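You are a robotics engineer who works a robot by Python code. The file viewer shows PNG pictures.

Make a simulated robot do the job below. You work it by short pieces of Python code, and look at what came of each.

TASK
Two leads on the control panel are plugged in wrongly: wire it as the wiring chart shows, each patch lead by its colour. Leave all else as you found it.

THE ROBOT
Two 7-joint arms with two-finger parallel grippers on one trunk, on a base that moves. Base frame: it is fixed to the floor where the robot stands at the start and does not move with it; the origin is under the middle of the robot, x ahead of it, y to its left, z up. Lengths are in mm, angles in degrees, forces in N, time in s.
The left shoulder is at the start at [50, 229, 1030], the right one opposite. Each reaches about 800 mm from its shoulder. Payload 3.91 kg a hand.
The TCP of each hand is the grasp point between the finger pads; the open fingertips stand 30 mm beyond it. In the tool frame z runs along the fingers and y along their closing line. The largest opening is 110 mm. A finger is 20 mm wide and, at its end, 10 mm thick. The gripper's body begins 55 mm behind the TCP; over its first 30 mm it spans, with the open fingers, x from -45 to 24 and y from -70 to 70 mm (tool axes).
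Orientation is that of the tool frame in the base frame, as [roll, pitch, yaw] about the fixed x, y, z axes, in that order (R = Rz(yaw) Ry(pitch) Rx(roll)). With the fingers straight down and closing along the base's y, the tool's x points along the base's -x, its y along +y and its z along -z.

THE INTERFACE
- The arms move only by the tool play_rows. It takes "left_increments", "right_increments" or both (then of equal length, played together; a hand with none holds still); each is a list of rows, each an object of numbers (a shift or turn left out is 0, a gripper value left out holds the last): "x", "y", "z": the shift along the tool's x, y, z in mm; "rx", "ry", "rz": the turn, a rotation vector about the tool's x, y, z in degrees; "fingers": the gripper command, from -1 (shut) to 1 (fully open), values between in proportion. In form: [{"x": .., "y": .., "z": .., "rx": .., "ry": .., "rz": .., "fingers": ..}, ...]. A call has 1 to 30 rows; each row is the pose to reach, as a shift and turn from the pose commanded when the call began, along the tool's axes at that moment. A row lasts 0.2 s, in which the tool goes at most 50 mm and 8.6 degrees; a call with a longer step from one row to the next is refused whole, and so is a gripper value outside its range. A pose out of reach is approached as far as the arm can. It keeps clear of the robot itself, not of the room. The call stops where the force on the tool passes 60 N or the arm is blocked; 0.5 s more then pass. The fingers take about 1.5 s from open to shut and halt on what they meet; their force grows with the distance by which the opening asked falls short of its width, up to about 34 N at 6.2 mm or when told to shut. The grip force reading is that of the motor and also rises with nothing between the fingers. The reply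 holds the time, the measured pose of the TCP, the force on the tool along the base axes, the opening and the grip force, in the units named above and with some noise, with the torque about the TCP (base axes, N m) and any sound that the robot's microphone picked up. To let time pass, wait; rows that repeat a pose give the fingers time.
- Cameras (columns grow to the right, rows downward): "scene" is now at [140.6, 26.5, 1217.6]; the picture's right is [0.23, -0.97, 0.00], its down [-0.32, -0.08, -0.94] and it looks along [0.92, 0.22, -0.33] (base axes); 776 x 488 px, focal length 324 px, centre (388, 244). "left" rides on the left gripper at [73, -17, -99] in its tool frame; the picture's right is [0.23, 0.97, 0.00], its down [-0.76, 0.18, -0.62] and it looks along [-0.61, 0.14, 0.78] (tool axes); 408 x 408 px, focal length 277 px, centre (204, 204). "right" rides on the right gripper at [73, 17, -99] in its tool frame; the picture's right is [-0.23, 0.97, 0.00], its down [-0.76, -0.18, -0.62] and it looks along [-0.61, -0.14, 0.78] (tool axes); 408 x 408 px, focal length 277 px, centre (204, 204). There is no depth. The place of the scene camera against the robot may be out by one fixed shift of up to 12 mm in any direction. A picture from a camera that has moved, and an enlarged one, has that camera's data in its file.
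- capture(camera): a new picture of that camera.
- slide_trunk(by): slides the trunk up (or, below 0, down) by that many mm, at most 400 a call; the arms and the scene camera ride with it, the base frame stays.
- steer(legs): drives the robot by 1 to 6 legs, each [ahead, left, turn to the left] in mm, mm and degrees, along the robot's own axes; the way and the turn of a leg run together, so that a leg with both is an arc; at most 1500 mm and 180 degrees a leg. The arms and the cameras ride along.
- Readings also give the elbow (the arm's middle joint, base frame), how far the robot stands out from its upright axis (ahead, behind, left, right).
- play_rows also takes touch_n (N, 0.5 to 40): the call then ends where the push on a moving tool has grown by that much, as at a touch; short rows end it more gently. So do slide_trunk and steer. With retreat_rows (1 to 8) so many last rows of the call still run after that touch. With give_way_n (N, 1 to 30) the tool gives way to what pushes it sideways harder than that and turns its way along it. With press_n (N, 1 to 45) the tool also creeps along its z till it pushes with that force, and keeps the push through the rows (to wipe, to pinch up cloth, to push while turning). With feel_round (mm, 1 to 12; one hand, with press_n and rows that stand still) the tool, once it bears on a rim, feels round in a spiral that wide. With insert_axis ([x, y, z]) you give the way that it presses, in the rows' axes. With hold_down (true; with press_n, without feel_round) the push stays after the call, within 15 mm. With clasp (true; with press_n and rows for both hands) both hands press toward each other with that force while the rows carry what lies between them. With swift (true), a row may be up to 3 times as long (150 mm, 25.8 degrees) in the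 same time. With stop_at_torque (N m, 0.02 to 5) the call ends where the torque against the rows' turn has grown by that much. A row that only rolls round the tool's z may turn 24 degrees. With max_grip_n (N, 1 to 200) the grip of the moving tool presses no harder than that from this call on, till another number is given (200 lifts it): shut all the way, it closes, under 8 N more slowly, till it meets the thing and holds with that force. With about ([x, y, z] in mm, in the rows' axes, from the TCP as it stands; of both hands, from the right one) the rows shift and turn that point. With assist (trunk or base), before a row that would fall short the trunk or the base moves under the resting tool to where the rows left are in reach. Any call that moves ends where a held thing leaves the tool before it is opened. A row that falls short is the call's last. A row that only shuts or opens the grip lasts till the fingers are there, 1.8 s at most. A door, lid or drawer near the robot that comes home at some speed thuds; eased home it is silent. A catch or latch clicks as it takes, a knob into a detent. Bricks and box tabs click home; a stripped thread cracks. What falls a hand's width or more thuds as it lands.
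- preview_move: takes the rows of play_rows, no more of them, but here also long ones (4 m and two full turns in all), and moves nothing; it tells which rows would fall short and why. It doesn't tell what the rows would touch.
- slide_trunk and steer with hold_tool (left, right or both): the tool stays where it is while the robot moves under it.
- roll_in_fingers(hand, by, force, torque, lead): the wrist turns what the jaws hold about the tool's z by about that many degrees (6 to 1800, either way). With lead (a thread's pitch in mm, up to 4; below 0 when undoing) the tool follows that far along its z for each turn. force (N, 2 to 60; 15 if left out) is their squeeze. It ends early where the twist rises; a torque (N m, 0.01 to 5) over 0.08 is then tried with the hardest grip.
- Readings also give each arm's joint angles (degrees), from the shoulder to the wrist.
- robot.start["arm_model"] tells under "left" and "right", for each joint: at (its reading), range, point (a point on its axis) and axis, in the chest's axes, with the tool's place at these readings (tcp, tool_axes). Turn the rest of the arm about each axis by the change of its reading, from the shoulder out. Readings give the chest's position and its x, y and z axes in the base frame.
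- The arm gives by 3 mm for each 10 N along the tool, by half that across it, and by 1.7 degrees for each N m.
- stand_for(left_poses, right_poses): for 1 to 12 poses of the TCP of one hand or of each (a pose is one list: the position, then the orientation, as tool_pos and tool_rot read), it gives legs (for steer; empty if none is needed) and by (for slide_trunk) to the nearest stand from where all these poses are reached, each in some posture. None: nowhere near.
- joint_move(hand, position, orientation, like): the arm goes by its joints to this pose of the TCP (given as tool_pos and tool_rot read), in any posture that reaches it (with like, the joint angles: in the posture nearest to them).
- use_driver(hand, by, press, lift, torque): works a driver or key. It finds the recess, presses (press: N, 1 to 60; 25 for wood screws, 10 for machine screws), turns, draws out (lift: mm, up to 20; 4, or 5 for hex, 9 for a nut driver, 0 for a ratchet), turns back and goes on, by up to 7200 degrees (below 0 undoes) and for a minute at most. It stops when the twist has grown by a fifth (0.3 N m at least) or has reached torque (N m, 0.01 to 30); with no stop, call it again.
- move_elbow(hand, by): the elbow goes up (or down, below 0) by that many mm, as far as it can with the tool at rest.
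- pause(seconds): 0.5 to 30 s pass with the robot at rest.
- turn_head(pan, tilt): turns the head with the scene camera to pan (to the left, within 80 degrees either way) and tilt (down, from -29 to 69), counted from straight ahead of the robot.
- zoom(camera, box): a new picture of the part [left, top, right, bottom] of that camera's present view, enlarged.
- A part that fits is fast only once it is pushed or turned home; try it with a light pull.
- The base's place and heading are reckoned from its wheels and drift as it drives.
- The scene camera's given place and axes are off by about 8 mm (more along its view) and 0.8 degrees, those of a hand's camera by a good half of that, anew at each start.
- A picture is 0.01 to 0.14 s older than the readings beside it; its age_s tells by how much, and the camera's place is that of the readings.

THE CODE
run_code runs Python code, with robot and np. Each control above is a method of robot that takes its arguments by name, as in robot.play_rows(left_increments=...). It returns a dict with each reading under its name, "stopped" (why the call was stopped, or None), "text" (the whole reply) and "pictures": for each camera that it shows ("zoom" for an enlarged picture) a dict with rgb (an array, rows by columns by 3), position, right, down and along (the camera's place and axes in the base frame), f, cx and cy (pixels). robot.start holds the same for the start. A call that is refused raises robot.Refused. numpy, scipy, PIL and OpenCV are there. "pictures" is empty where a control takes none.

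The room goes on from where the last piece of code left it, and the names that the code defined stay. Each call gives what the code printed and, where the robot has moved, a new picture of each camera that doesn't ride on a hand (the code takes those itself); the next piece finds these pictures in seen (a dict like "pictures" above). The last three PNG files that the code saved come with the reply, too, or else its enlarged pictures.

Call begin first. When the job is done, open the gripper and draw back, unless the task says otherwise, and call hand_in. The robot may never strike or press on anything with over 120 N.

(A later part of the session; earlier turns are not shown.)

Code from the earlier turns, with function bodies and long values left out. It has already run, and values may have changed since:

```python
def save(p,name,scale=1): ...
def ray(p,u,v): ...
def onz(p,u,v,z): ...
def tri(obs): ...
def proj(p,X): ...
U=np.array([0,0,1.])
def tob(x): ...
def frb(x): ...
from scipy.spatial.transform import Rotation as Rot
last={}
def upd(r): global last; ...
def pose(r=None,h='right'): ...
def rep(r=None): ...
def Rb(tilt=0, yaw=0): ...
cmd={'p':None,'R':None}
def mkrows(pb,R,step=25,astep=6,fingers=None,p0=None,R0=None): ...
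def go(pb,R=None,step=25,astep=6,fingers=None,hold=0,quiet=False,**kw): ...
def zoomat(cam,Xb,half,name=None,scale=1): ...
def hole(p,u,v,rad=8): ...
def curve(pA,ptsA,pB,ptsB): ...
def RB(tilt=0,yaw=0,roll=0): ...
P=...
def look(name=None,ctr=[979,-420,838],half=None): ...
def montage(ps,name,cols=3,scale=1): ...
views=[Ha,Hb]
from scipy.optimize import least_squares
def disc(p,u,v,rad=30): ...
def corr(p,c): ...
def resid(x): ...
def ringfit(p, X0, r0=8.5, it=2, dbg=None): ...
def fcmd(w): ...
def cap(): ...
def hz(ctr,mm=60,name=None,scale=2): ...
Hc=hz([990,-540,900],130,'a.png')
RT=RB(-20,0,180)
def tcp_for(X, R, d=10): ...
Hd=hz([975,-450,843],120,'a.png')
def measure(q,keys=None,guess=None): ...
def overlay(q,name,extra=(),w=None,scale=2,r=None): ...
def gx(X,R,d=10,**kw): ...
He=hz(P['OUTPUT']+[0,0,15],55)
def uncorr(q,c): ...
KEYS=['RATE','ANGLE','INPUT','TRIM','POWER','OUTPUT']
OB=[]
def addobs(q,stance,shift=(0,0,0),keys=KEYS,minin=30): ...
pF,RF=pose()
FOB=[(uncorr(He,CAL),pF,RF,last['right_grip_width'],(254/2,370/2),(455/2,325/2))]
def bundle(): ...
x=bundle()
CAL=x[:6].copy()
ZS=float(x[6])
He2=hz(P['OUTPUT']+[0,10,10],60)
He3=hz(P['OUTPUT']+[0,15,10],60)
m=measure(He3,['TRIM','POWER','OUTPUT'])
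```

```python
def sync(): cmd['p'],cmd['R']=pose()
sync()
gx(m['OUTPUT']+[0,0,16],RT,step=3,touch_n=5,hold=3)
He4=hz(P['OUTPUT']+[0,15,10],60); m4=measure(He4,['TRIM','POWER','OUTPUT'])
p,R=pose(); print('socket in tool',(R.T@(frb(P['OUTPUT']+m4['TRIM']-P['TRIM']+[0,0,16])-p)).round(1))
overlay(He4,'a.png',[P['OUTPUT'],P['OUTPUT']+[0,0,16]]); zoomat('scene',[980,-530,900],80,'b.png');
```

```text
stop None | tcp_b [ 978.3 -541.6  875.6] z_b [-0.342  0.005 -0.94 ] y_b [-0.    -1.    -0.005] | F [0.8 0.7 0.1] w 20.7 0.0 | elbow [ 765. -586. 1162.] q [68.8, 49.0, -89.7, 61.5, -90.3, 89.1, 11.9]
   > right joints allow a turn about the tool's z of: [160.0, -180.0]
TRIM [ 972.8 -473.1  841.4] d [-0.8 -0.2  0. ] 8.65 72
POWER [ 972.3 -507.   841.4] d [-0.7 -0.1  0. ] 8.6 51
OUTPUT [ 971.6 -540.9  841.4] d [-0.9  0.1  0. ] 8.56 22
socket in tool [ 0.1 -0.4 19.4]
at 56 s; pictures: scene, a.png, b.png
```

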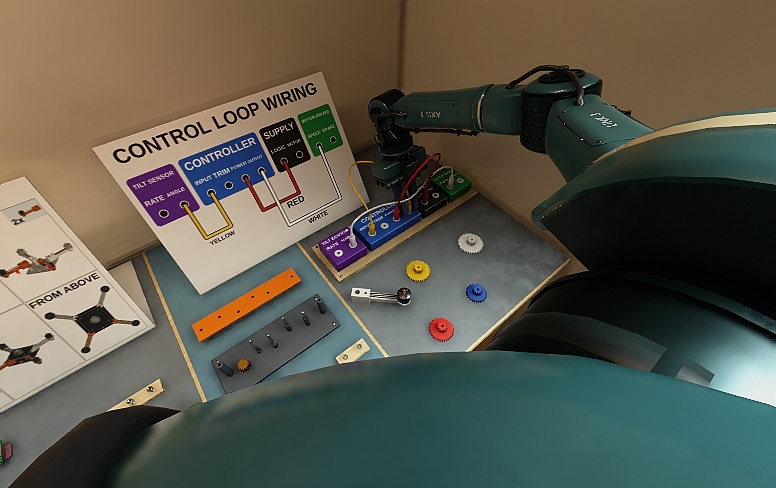

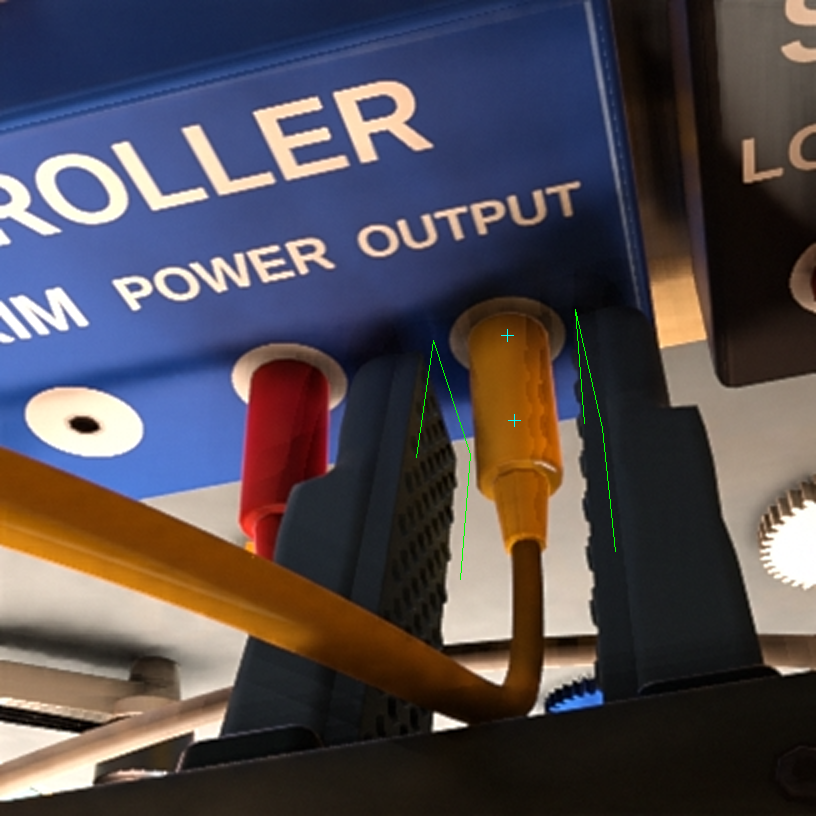

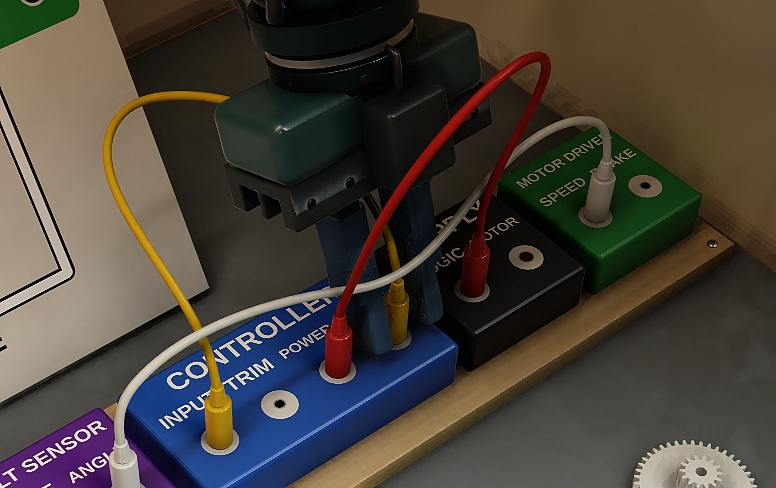

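```python
def grip(f,n=4,**kw):
    r=upd(robot.play_rows(right_increments=[{'fingers':f}]*n,**kw)); rep(); return r
grip(-1,5)
upd(robot.pause(seconds=1)); rep(); print(last['right_wrist_torque'])
Hg=hz(P['OUTPUT']+[0,15,10],60); mg=measure(Hg,['TRIM','POWER'])
pg,Rg=pose(); 
OFFY=Rg.T@(frb(P['OUTPUT']+mg['TRIM']-P['TRIM'])-pg); print('seat in tool',OFFY.round(2), 'axis in tool',(Rg.T@U).round(3))
overlay(Hg,'a.png',[P['OUTPUT'],P['OUTPUT']+[0,0,16]])
```

```text
stop None | tcp_b [ 978.2 -541.8  875.9] z_b [-0.334 -0.001 -0.943] y_b [-0.001 -1.     0.002] | F [ 0.3 -1.2 -0.5] w 10.5 33.7 | elbow [ 765. -587. 1158.] q [68.9, 49.3, -89.8, 62.2, -90.7, 88.8, 12.5]
   > right joints allow a turn about the tool's z of: [160.0, -180.0]
stop None | tcp_b [ 978.2 -541.8  875.9] z_b [-0.334 -0.001 -0.943] y_b [-0.001 -1.     0.002] | F [ 0.7 -1.4 -0.2] w 10.5 33.6 | elbow [ 765. -587. 1158.] q [68.9, 49.2, -89.8, 62.2, -90.7, 88.8, 12.5]
[-0.09, -0.02, -0.02]
TRIM [ 973.  -473.2  841.4] d [-0.6 -0.3  0. ] 8.66 72
POWER [ 972.6 -507.2  841.4] d [-0.4 -0.3  0. ] 8.61 51
seat in tool [ 5.7  -0.56 34.61] axis in tool [-0.334  0.002 -0.943]
at 58 s; pictures: scene, a.png
```

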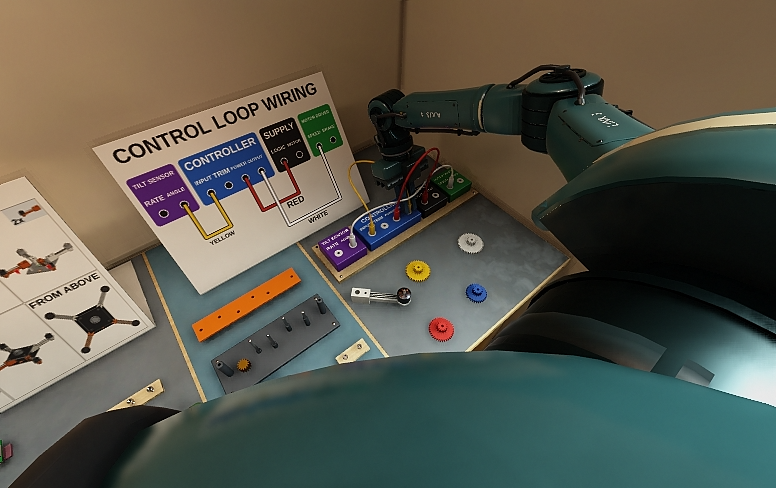

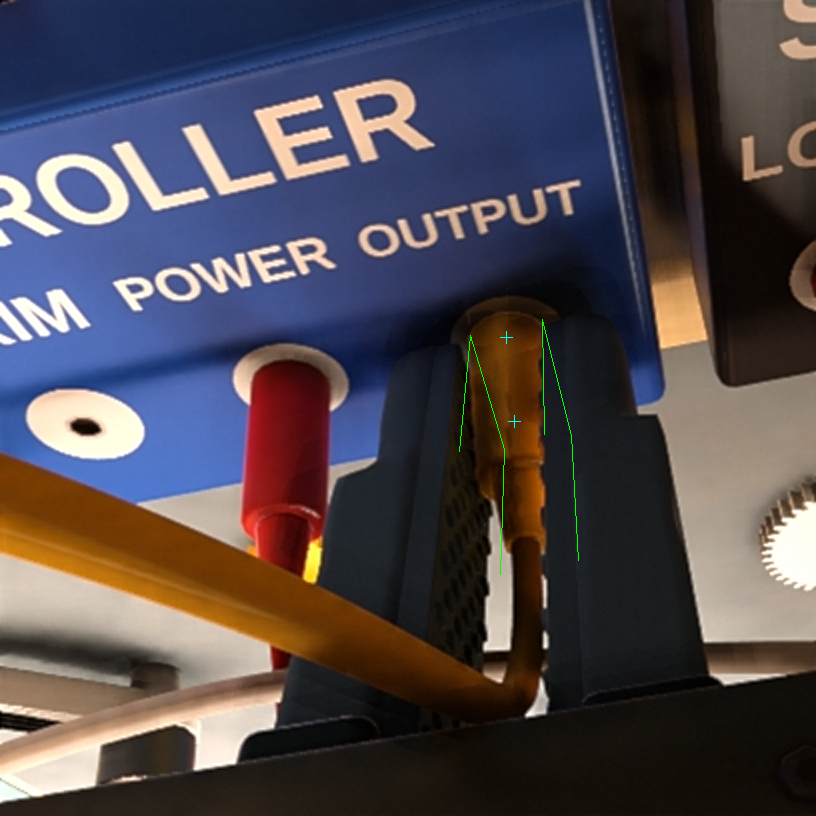

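```python
def rel(d,**kw): return go(tob(cmd['p'])+d,**kw)
for dz in (4,4,6,6,8):
    r=rel([0,0,dz],step=2)
    if r['stopped'] or abs(r['right_wrist_force'][2])>35: break
upd(robot.pause(seconds=0.5))
Hh=hz(P['OUTPUT']+[0,15,20],60); mh=measure(Hh,['TRIM','POWER','OUTPUT'])
p,R=pose(); overlay(Hh,'a.png',[P['OUTPUT'],tob(p+R@OFFY)]); zoomat('scene',[980,-530,900],70,'b.png');
```

```text
stop None | tcp_b [ 978.3 -541.8  875.9] z_b [-0.334 -0.001 -0.943] y_b [-0.001 -1.     0.002] | F [ 0.5 -1.9 -9.1] w 10.5 33.9 | elbow [ 765. -588. 1160.] q [68.9, 49.4, -89.8, 62.6, -90.8, 88.8, 12.7]
   > right joints allow a turn about the tool's z of: [160.0, -180.0]
stop None | tcp_b [ 980.2 -542.6  884.8] z_b [-0.334  0.002 -0.943] y_b [-0.005 -1.     0.   ] | F [-0.4 -0.   1.9] w 11.5 14.2 | elbow [ 766. -590. 1162.] q [69.7, 49.9, -89.5, 63.2, -90.6, 89.7, 12.9]
   > right joints allow a turn about the tool's z of: [160.0, -180.0]
stop None | tcp_b [ 979.6 -541.8  887.6] z_b [-0.331 -0.005 -0.944] y_b [-0.    -1.     0.005] | F [ 1.9 -2.1 -3.5] w 10.3 33.6 | elbow [ 764. -588. 1168.] q [70.0, 50.4, -89.5, 64.3, -90.8, 89.9, 13.4]
   > right joints allow a turn about the tool's z of: [160.0, -180.0]
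stop None | tcp_b [ 978.4 -540.9  894.2] z_b [-0.337  0.001 -0.941] y_b [-0.003 -1.    -0.   ] | F [0.8 0.2 0. ] w 10.3 33.8 | elbow [ 765. -591. 1174.] q [71.0, 50.5, -90.5, 64.5, -89.8, 90.2, 13.4]
   > right joints allow a turn about the tool's z of: [160.0, -180.0]
   > heard: pop
stop None | tcp_b [ 979.6 -541.   903.9] z_b [-0.337  0.001 -0.941] y_b [-0.003 -1.    -0.   ] | F [ 0.1  0.4 -0.8] w 10.3 34.0 | elbow [ 759. -595. 1176.] q [71.9, 51.1, -90.3, 65.5, -89.7, 91.1, 13.8]
   > right joints allow a turn about the tool's z of: [150.0, -180.0]
TRIM [ 973.5 -473.4  841.4] d [-0.  -0.5  0. ] 8.6 72
POWER [ 973.  -507.3  841.4] d [ 0.1 -0.4  0. ] 8.58 48
OUTPUT [ 972.4 -541.1  841.4] d [-0.1 -0.1  0. ] 8.59 70
at 63 s; pictures: scene, a.png, b.png
```

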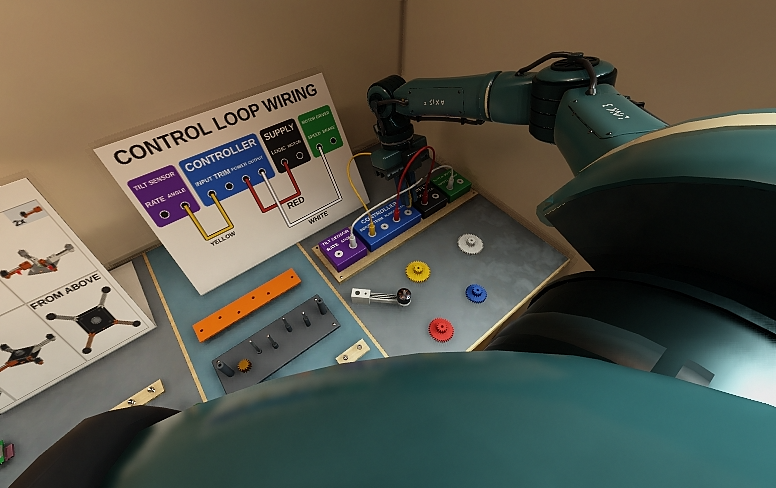

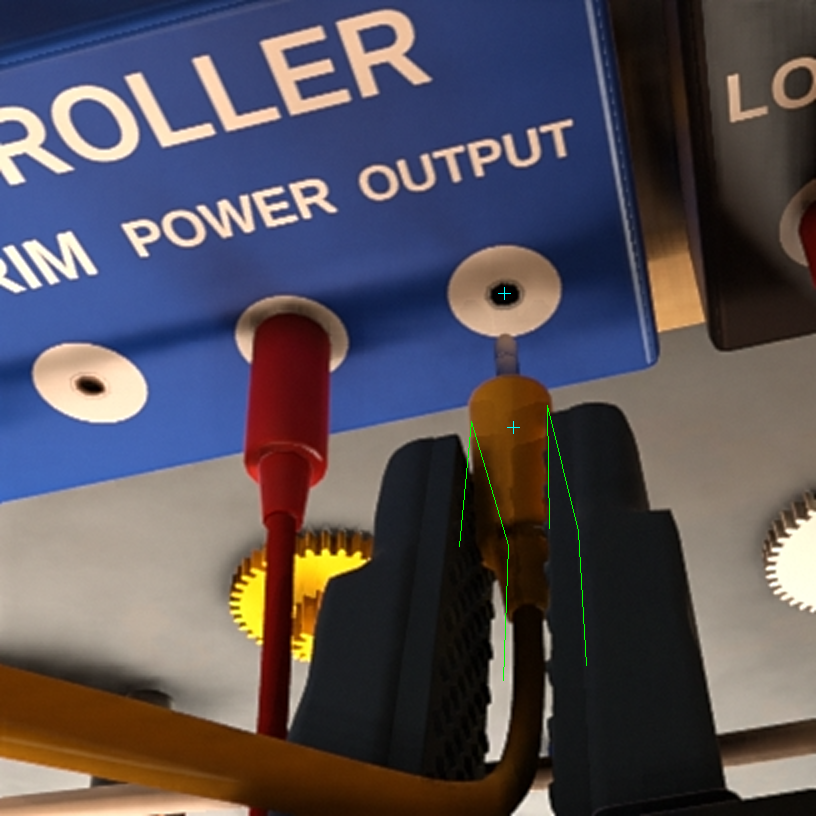

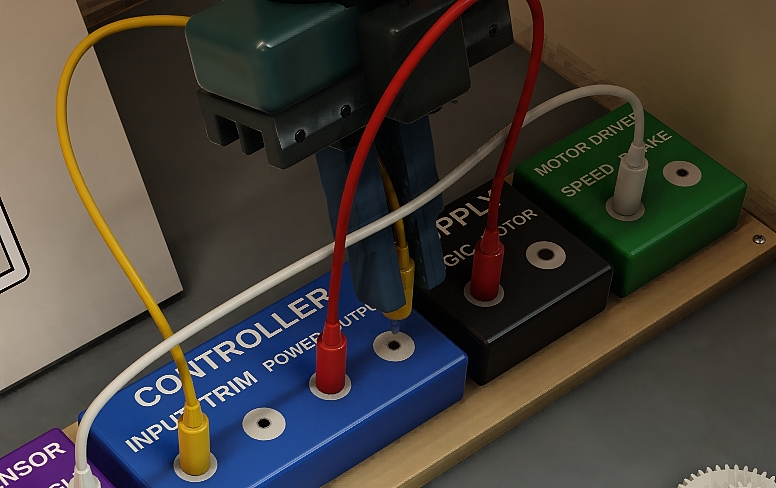

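```python
Zs=zoomat('scene',P['OUTPUT']+[0,0,25],45,'b.png')
Hi=hz(P['OUTPUT']+[0,0,25],25,'a.png')
def anchor(Z,X,uv):
    o,d=ray(Z,*uv); X=frb(X); q=dict(Z); q['position']=o+(X-o)-d*((X-o)@d); return q
print(proj(Zs,frb(P['OUTPUT'])))
```

```text
[385.41219665 317.53186387]
at 63 s; pictures: b.png, a.png
```

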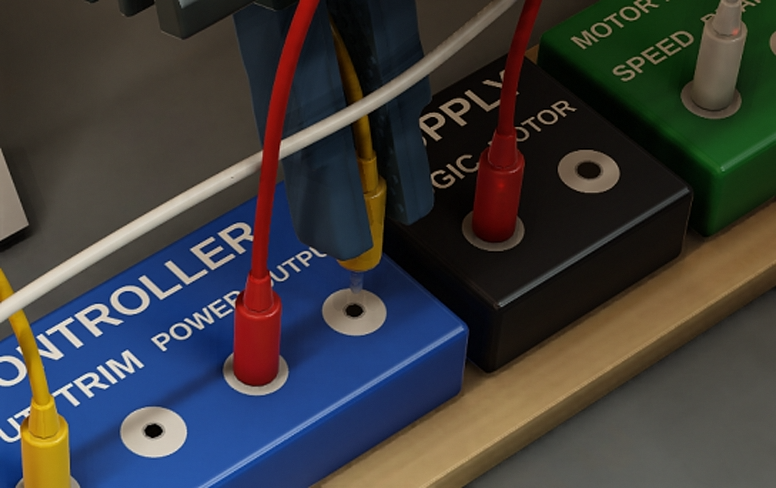

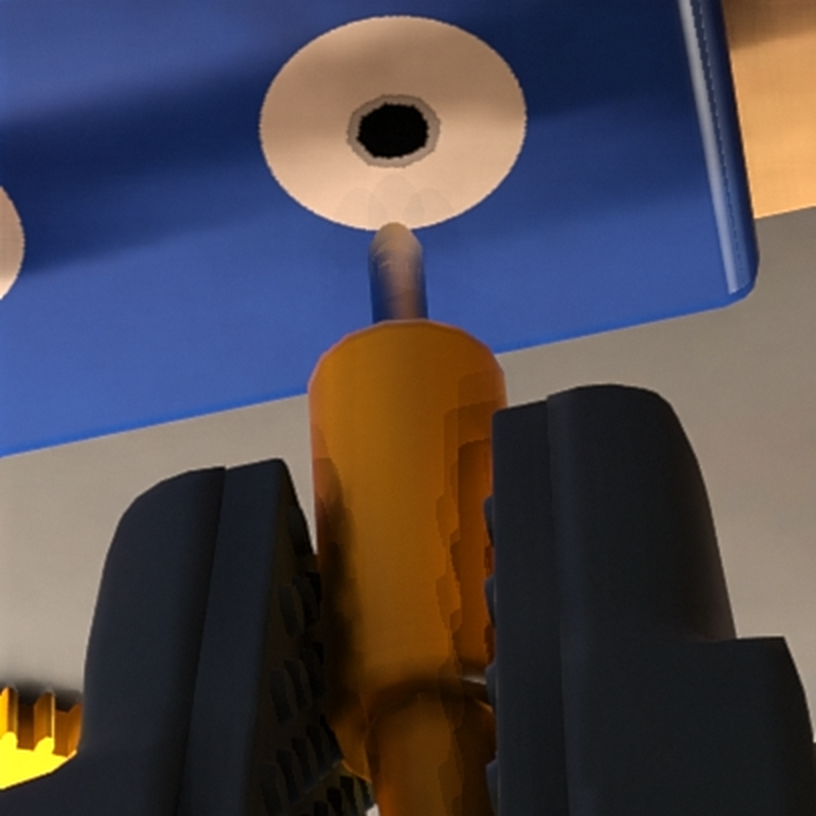

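```python
Xo=tob(onz(Hi,393/2,131/2,ZS)); print(Xo)
Zq=anchor(Zs,Xo,(353.5,310))
p,R=pose()
for nm,q,a,b in [('tip',Hi,(394,232),(356,299)),('bottom',Hi,(407,402),(361,254)),('top',Hh,(528,607),(367,158))]:
    X,res=tri([(q,a[0]/2,a[1]/2),(Zq,*b)]); print(nm,(tob(X)-Xo).round(1),res,'tool',(R.T@(X-p)).round(1))
# reference: red POWER plug
Xp=Xo+P['POWER']-P['OUTPUT']
X,res=tri([(Hh,281/2,515/2),(Zq,259,277)]); print('red top',(tob(X)-Xp).round(1),res)
```

```text
[ 972.17828628 -541.01947198  841.37433994]
tip [-2.1  1.1  6.7] [0.2 0.2] tool [ 9.9 -1.3 55.8]
bottom [-1.7  0.7 22.2] [0.3 0.3] tool [ 5.1 -0.9 41. ]
top [-2.   1.  55.9] [0. 0.] tool [-6.6 -1.2  9.4]
red top [-0.7 -0.1 34.1] [0.6 0.6]
at 63 s; pictures: none, as the robot has not moved
```

```python
TIP=np.array([9.9,-1.3,55.8])
def gt(X,R=None,**kw):
    R=cmd['R'] if R is None else R
    return go(np.array(X,float)-tob(R@TIP),R,**kw)
gt([995,-540,858],step=5)
gt([1012,-530,900],step=8)
gt([1005,-500,935],step=8)
zoomat('scene',[990,-470,950],120,'a.png')
gt([975,-462,935],step=8)
zoomat('scene',[990,-470,950],120,'b.png'); save(cap(),'c.png',2)
```

```text
stop None | tcp_b [1003.7 -543.1  911.4] z_b [-0.337  0.003 -0.941] y_b [-0.004 -1.    -0.002] | F [0.3 0.2 0. ] w 10.3 33.7 | elbow [ 783. -578. 1178.] q [73.5, 46.6, -89.9, 57.3, -89.6, 93.2, 10.1]
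   > right joints allow a turn about the tool's z of: [160.0, -180.0]
stop None | tcp_b [1021.1 -534.5  955.3] z_b [-0.334  0.001 -0.943] y_b [-0.002 -1.     0.   ] | F [0.4 0.  0.7] w 10.3 33.9 | elbow [ 790. -569. 1194.] q [77.9, 44.7, -88.9, 55.9, -89.3, 98.2, 10.8]
   > right joints allow a turn about the tool's z of: [160.0, -180.0]
stop None | tcp_b [1013.5 -503.6  990.5] z_b [-0.335  0.001 -0.942] y_b [-0.002 -1.    -0.   ] | F [ 0.7  0.2 -0.4] w 10.3 33.5 | elbow [ 787. -572. 1207.] q [80.8, 46.4, -87.7, 64.9, -87.8, 102.0, 18.3]
   > right joints allow a turn about the tool's z of: [150.0, -190.0]
stop None | tcp_b [ 983.7 -465.3  989.9] z_b [-0.332  0.001 -0.943] y_b [-0.002 -1.     0.   ] | F [ 0.7 -0.1 -0.4] w 10.3 34.2 | elbow [ 773. -586. 1203.] q [79.6, 49.7, -86.9, 78.4, -86.4, 101.1, 28.7]
   > right joints allow a turn about the tool's z of: [140.0, -200.0]
at 70 s; pictures: scene, a.png, b.png, c.png
```

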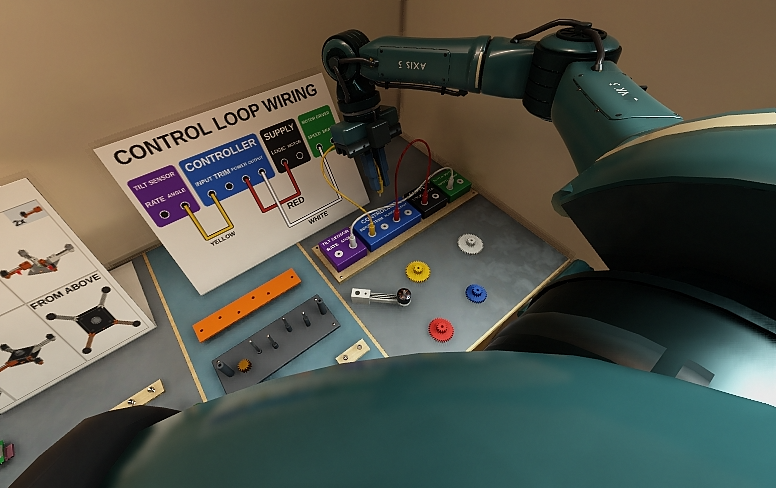

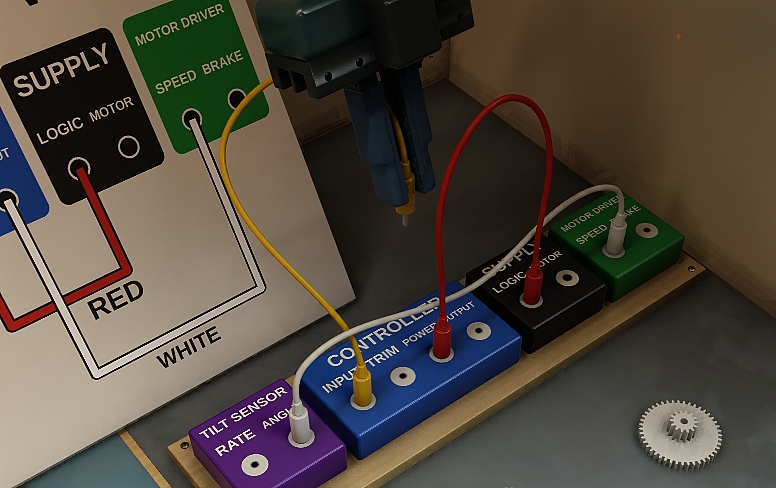

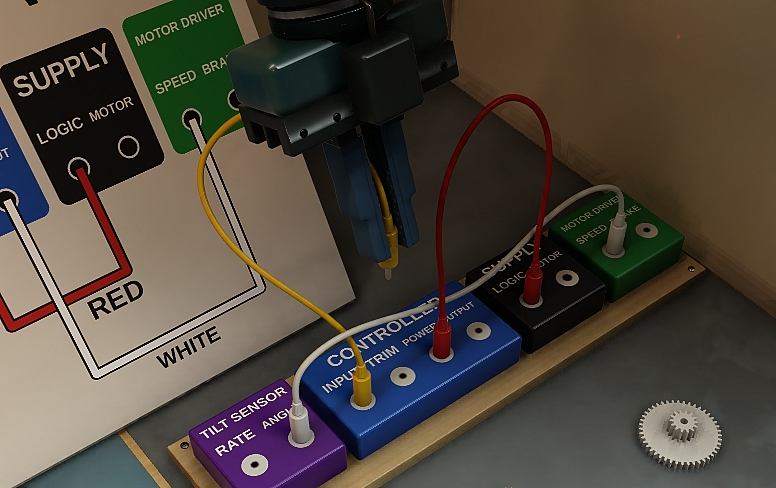

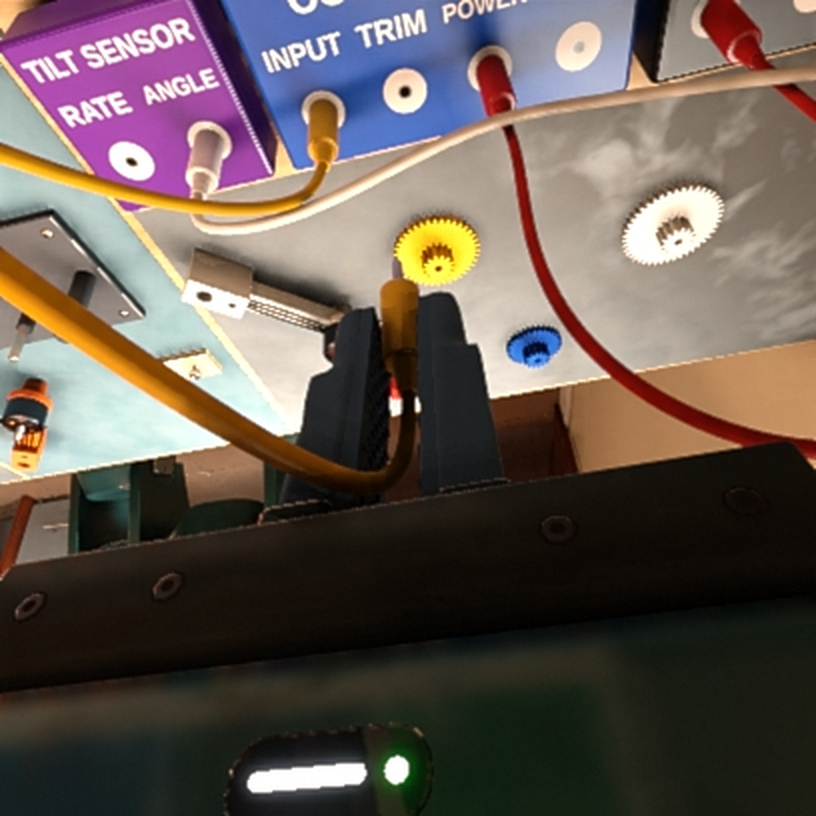

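```python
gt([962,-410,935],step=8)
gt([968,-352,930],step=8)
zoomat('scene',[990,-400,930],130,'a.png'); save(cap(),'b.png',2)
```

```text
stop None | tcp_b [ 970.2 -412.2  992.9] z_b [-0.335  0.001 -0.942] y_b [-0.002 -1.     0.   ] | F [-0.1 -0.4 -0.5] w 10.3 34.0 | elbow [ 784. -579. 1198.] q [78.9, 47.0, -86.3, 84.8, -85.2, 100.5, 37.9]
   > right joints allow a turn about the tool's z of: [130.0, -210.0]
stop None | tcp_b [ 976.5 -354.1  984.7] z_b [-0.335  0.001 -0.942] y_b [-0.002 -1.     0.   ] | F [ 0.3 -0.  -0.9] w 10.3 34.2 | elbow [ 809. -546. 1196.] q [79.4, 39.5, -87.8, 83.6, -84.1, 98.8, 44.1]
   > right joints allow a turn about the tool's z of: [130.0, -210.0]
at 74 s; pictures: scene, a.png, b.png
```

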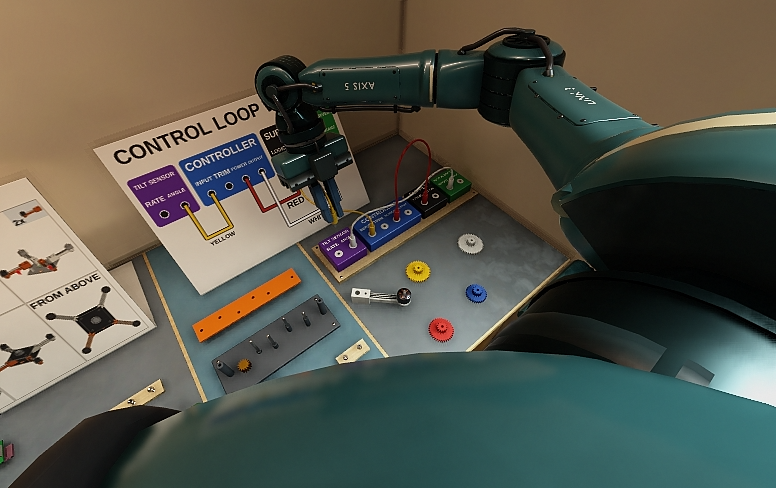

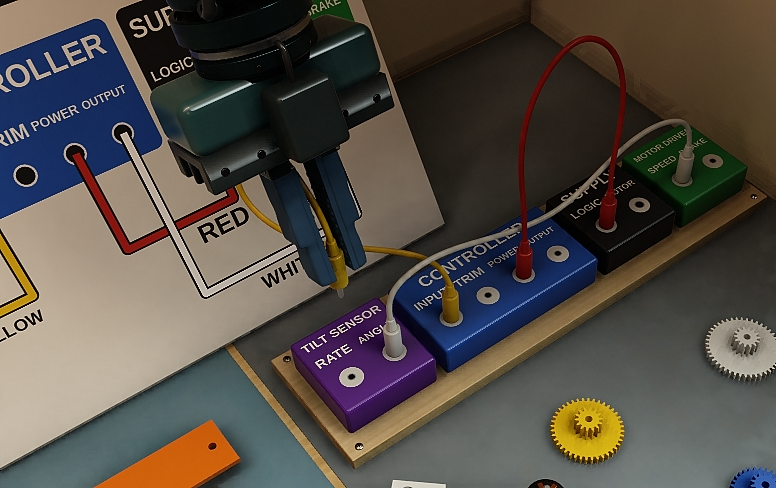

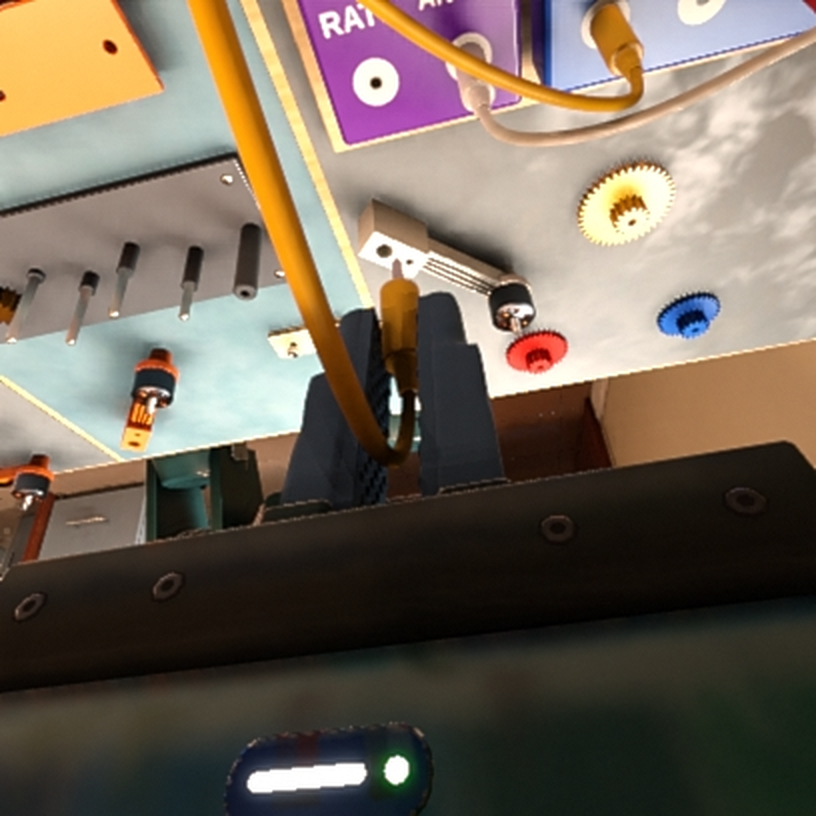

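```python
sync()
gt(P['RATE']+[0,0,30],step=8)
gt(P['RATE']+[0,0,7],step=4,touch_n=4,hold=2)
Hi=hz(P['RATE']+[0,0,22],28); Zs=zoomat('scene',P['RATE']+[0,0,25],50,'b.png')
m=measure(Hi,['RATE']); p,R=pose(); print('tip',tob(p+R@TIP).round(1))
overlay(Hi,'a.png',[tob(p+R@TIP),tob(p+R@np.array([5.1,-0.9,41])),tob(p+R@np.array([-6.6,-1.2,9.4]))])
```

```text
stop None | tcp_b [ 983.9 -354.8  926.5] z_b [-0.335  0.001 -0.942] y_b [-0.002 -1.     0.   ] | F [-0.3  0.8 -0.5] w 10.3 34.2 | elbow [ 814. -533. 1170.] q [74.3, 36.4, -89.7, 77.2, -87.7, 93.3, 40.3]
   > right joints allow a turn about the tool's z of: [130.0, -210.0]
stop None | tcp_b [ 983.3 -354.4  906.1] z_b [-0.335  0.001 -0.942] y_b [-0.002 -1.     0.   ] | F [-0.3  0.4 -0.1] w 10.3 33.9 | elbow [ 814. -531. 1156.] q [72.2, 35.4, -90.4, 75.1, -88.9, 91.1, 39.1]
   > right joints allow a turn about the tool's z of: [130.0, -210.0]
RATE [ 975.3 -352.   841.4] d [-0.2  1.1  0. ] 8.59 47
tip [ 973.9 -353.   850.2]
at 77 s; pictures: scene, b.png, a.png
```

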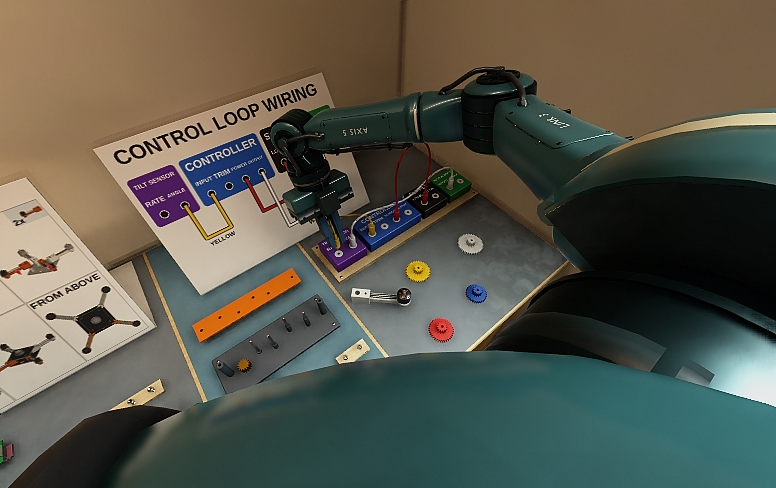

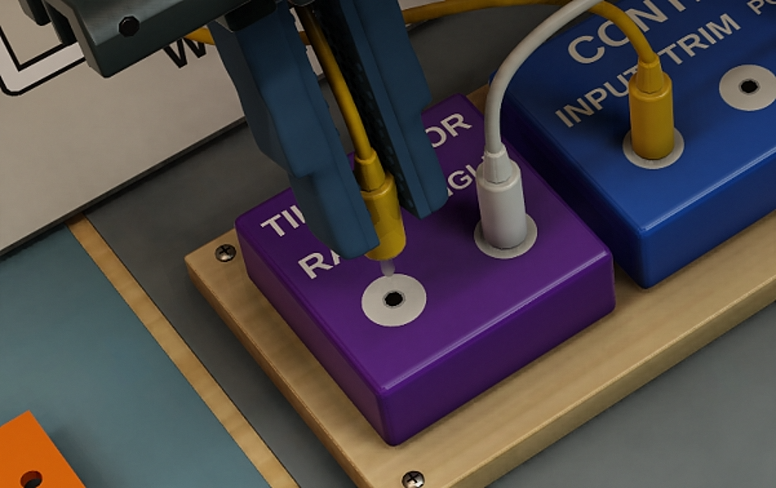

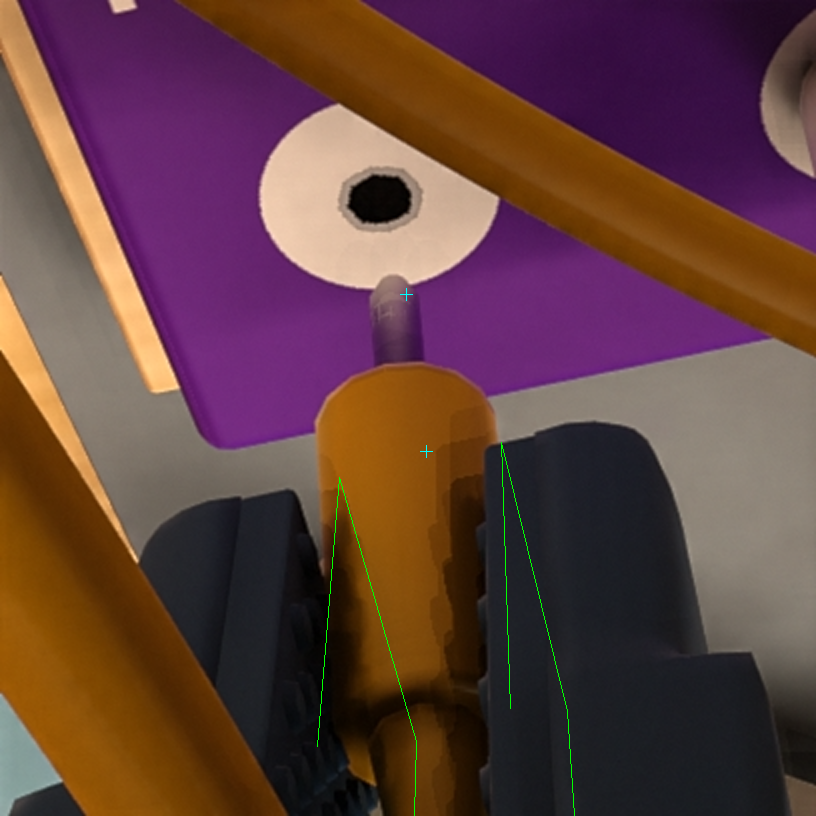

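```python
def offs(Hi,Zs,holeH,holeS,pts):
    Xo=tob(onz(Hi,holeH[0]/2,holeH[1]/2,ZS)); Zq=anchor(Zs,Xo,holeS); out=[]
    for nm,a,b in pts:
        X,res=tri([(Hi,a[0]/2,a[1]/2),(Zq,*b)]); print(nm,(tob(X)-Xo).round(1),res); out.append(tob(X)-Xo)
    return out
o=offs(Hi,Zs,(380,199),(393.5,298.5),[('tip',(393,284),(389,272)),('bottom',(406,436),(386,243))])
```

```text
tip [ 0.9 -0.6  9.9] [0.1 0.1]
bottom [-0.3 -0.6 23.2] [0.3 0.3]
at 77 s; pictures: none, as the robot has not moved
```

```python
rel([0,0.6,-6.5],step=2,touch_n=3,hold=2)
Hi=hz(P['RATE']+[0,0,16],28,'a.png'); Zs=zoomat('scene',P['RATE']+[0,0,25],45,'b.png')
```

```text
stop None | tcp_b [ 984.6 -354.6  898.5] z_b [-0.335  0.001 -0.942] y_b [-0.002 -1.     0.   ] | F [ 0.6 -0.5 -0.1] w 10.3 33.8 | elbow [ 814. -526. 1155.] q [71.7, 35.0, -90.6, 74.3, -89.2, 90.5, 38.7]
   > right joints allow a turn about the tool's z of: [130.0, -210.0]
at 79 s; pictures: scene, a.png, b.png
```

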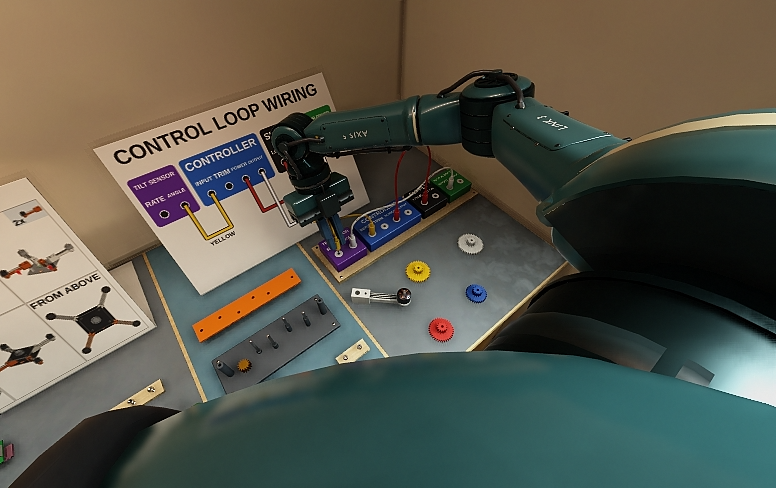

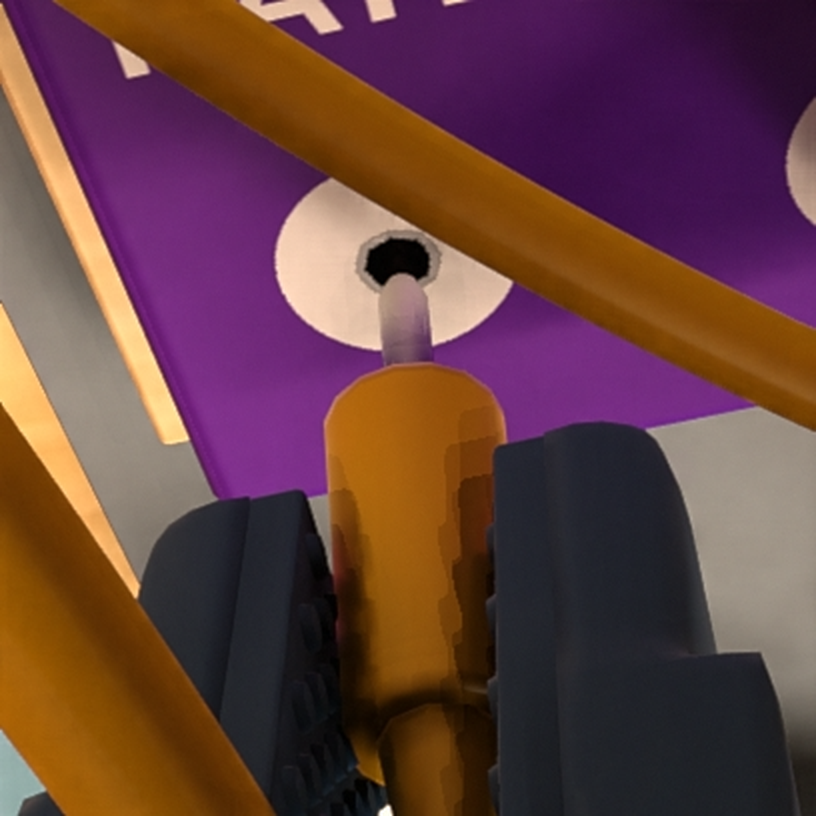

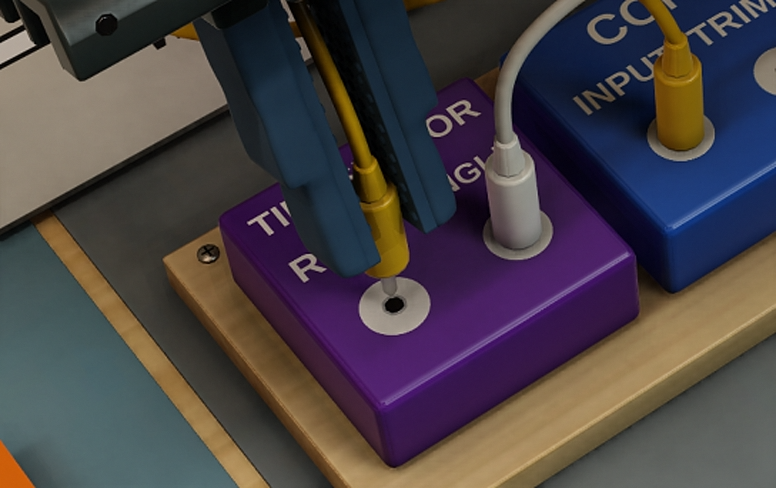

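```python
o=offs(Hi,Zs,(399,261),(395,305),[('tip',(403,284),(391,293)),('bottom',(416,436),(386,260))])
rel([-0.5,0,-7],step=1,touch_n=4,hold=2)
Hi=hz(P['RATE']+[0,0,12],28,'a.png'); Zs=zoomat('scene',P['RATE']+[0,0,25],45,'b.png')
```

```text
tip [ 1.1 -0.2  3.5] [0.1 0.1]
bottom [ 0.2 -0.1 17.2] [0. 0.]
stop None | tcp_b [ 983.4 -353.9  891.8] z_b [-0.337  0.001 -0.941] y_b [-0.002 -1.     0.   ] | F [-1.8  0.   0.8] w 10.3 33.9 | elbow [ 815. -527. 1153.] q [71.1, 34.7, -90.8, 73.8, -89.5, 89.9, 38.5]
   > right joints allow a turn about the tool's z of: [130.0, -210.0]
at 81 s; pictures: scene, a.png, b.png
```

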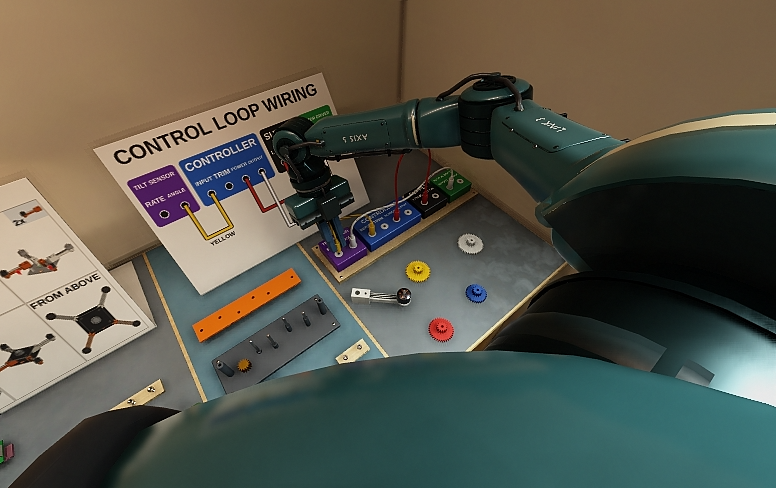

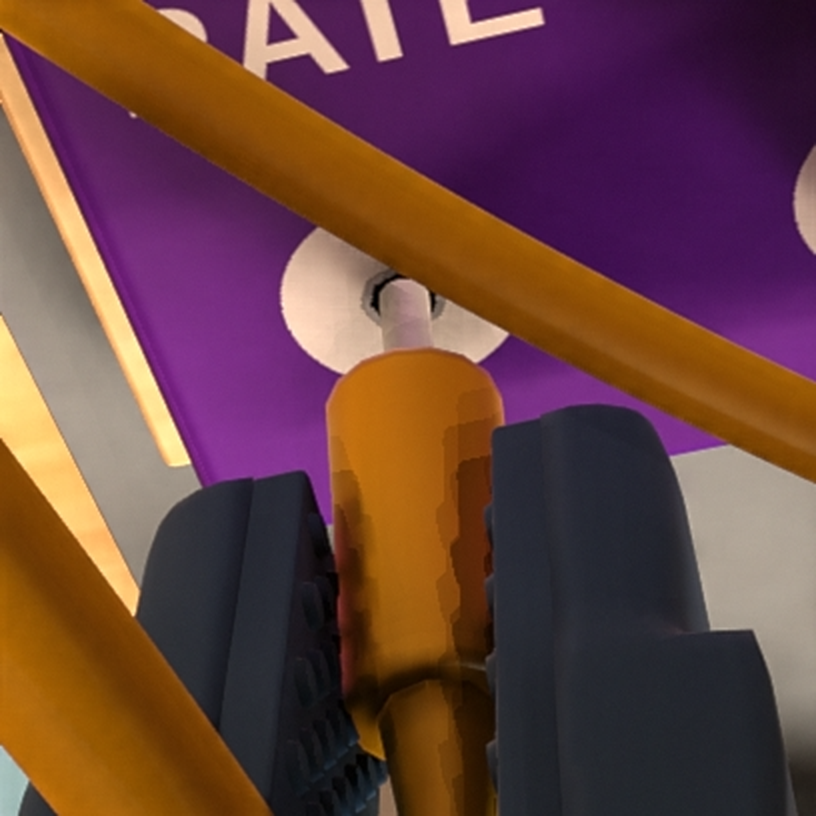

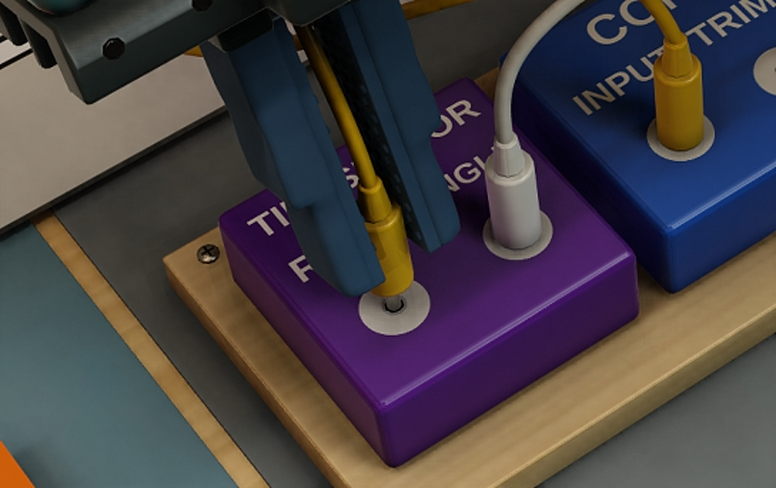

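```python
for dz in (4,4,3,2,2):
    r=rel([-0.1,0,-dz],step=1,touch_n=18,hold=2)
    if r['stopped'] or r['right_wrist_force'][2]>16: break
Hi=hz(P['RATE']+[0,0,12],28,'a.png'); Zs=zoomat('scene',P['RATE']+[0,0,25],45,'b.png')
```

```text
stop None | tcp_b [ 983.  -354.3  889.6] z_b [-0.335  0.001 -0.942] y_b [-0.002 -1.     0.   ] | F [-0.6 -0.3  2.5] w 10.3 33.9 | elbow [ 811. -522. 1153.] q [70.8, 34.6, -90.9, 73.4, -89.6, 89.6, 38.3]
   > right joints allow a turn about the tool's z of: [130.0, -210.0]
stop None | tcp_b [ 983.7 -354.8  886.9] z_b [-0.337  0.001 -0.941] y_b [-0.002 -1.     0.   ] | F [-1.  -0.   6.6] w 10.3 34.0 | elbow [ 814. -523. 1150.] q [70.5, 34.3, -90.9, 73.0, -89.7, 89.4, 38.1]
   > right joints allow a turn about the tool's z of: [130.0, -210.0]
stop None | tcp_b [ 983.1 -353.6  885.1] z_b [-0.34   0.001 -0.94 ] y_b [-0.002 -1.    -0.   ] | F [-2.4 -1.6 10.8] w 10.3 33.6 | elbow [ 812. -522. 1151.] q [70.4, 34.1, -91.0, 72.5, -89.7, 89.4, 37.9]
   > right joints allow a turn about the tool's z of: [130.0, -210.0]
stop None | tcp_b [ 982.5 -354.2  882.3] z_b [-0.34   0.001 -0.94 ] y_b [-0.002 -1.    -0.   ] | F [-2.4  0.1  9.1] w 10.3 33.5 | elbow [ 813. -521. 1151.] q [70.2, 34.0, -91.0, 72.3, -89.8, 89.2, 37.7]
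   > right joints allow a turn about the tool's z of: [130.0, -210.0]
stop None | tcp_b [ 983.7 -354.6  881.7] z_b [-0.34   0.001 -0.94 ] y_b [-0.002 -1.    -0.   ] | F [-1.8  0.2  8.8] w 10.3 34.3 | elbow [ 815. -521. 1150.] q [70.0, 33.9, -91.1, 72.1, -89.9, 89.0, 37.6]
   > right joints allow a turn about the tool's z of: [130.0, -210.0]
   > heard: snap
at 88 s; pictures: scene, a.png, b.png
```

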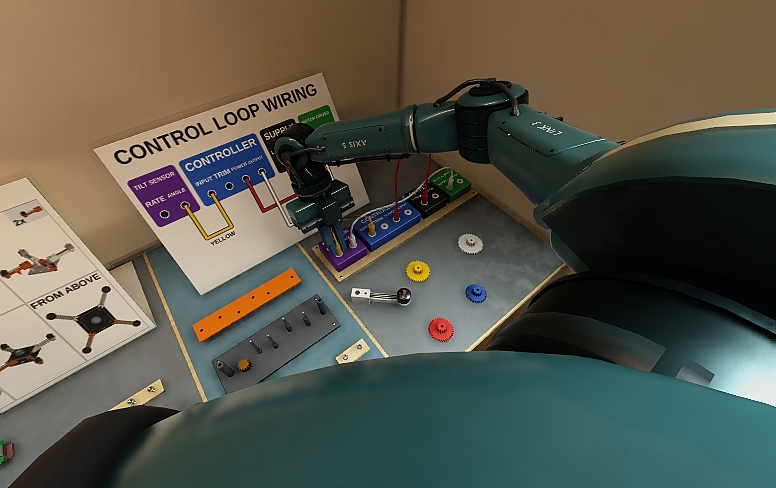

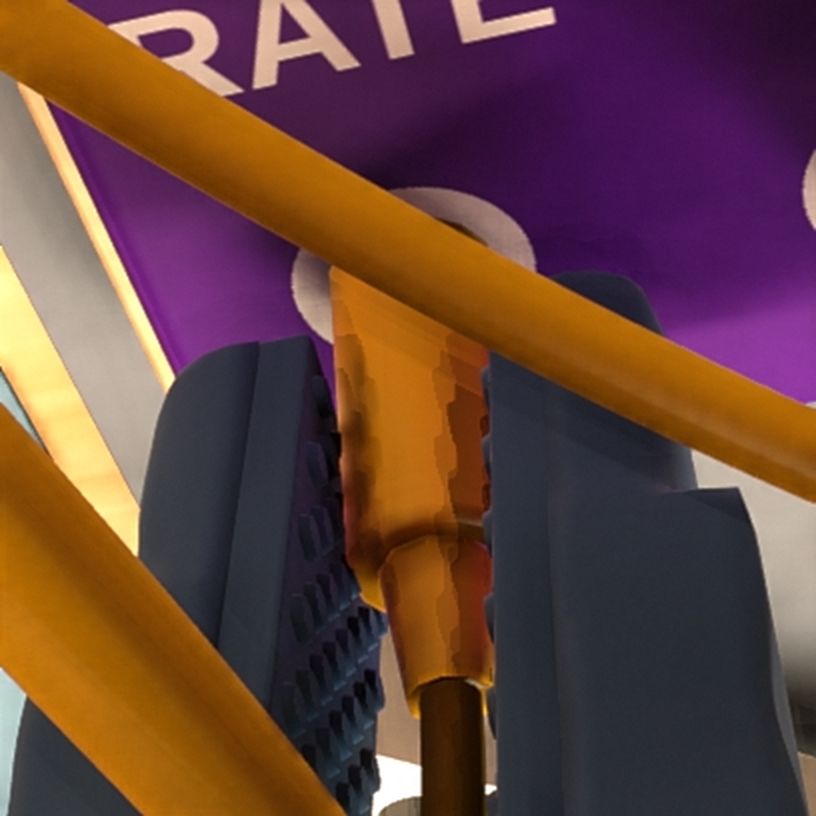

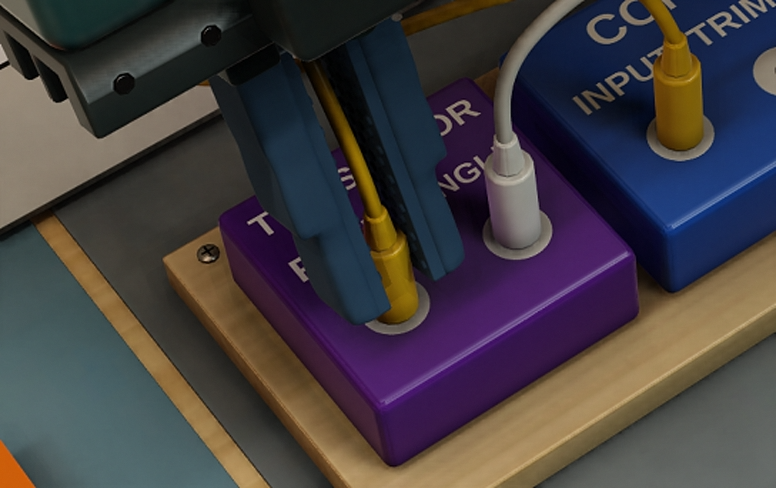

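```python
rel([0,0,2],step=1)
grip(fcmd(21),4)
rel([-12,0,35],step=6)
rel([-35,0,60],step=8)
go([930,-370,1060],RB(0,0,180),step=15)
zoomat('scene',[990,-440,900],120,'a.png'); save(cap(),'b.png',2)
```

```text
stop None | tcp_b [ 983.7 -354.6  881.6] z_b [-0.34   0.001 -0.94 ] y_b [-0.002 -1.    -0.   ] | F [-1.2  0.4  5.8] w 10.3 33.9 | elbow [ 815. -521. 1150.] q [70.0, 34.0, -91.1, 72.2, -89.9, 89.0, 37.7]
   > right joints allow a turn about the tool's z of: [130.0, -210.0]
stop None | tcp_b [ 983.6 -354.7  881.8] z_b [-0.337  0.001 -0.941] y_b [-0.002 -1.    -0.   ] | F [0.7 0.4 0. ] w 21.6 0.1 | elbow [ 814. -520. 1147.] q [70.1, 34.2, -91.1, 72.7, -90.0, 88.8, 37.9]
   > right joints allow a turn about the tool's z of: [130.0, -210.0]
stop None | tcp_b [ 971.6 -353.2  913.9] z_b [-0.332  0.001 -0.943] y_b [-0.002 -1.    -0.   ] | F [-0.2 -0.1 -0.3] w 21.6 0.0 | elbow [ 808. -539. 1165.] q [72.5, 37.7, -90.0, 80.1, -88.7, 91.6, 41.9]
   > right joints allow a turn about the tool's z of: [130.0, -210.0]
stop None | tcp_b [ 937.  -355.   971.7] z_b [-0.332  0.001 -0.943] y_b [-0.002 -1.    -0.   ] | F [ 1.   0.2 -0.5] w 21.6 0.0 | elbow [ 789. -568. 1185.] q [76.6, 44.7, -87.5, 94.4, -85.2, 96.6, 49.5]
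   > right joints allow a turn about the tool's z of: [120.0, -220.0]
stop None | tcp_b [ 929.2 -370.  1061.9] z_b [-0.     0.002 -1.   ] y_b [ 0.005 -1.    -0.002] | F [ 1.1  0.8 -0.3] w 21.6 0.0 | elbow [ 752. -614. 1226.] q [84.4, 56.1, -81.2, 114.0, -91.1, 95.0, 56.7]
   > right joints allow a turn about the tool's z of: [110.0, -220.0]
at 96 s; pictures: scene, a.png, b.png
```

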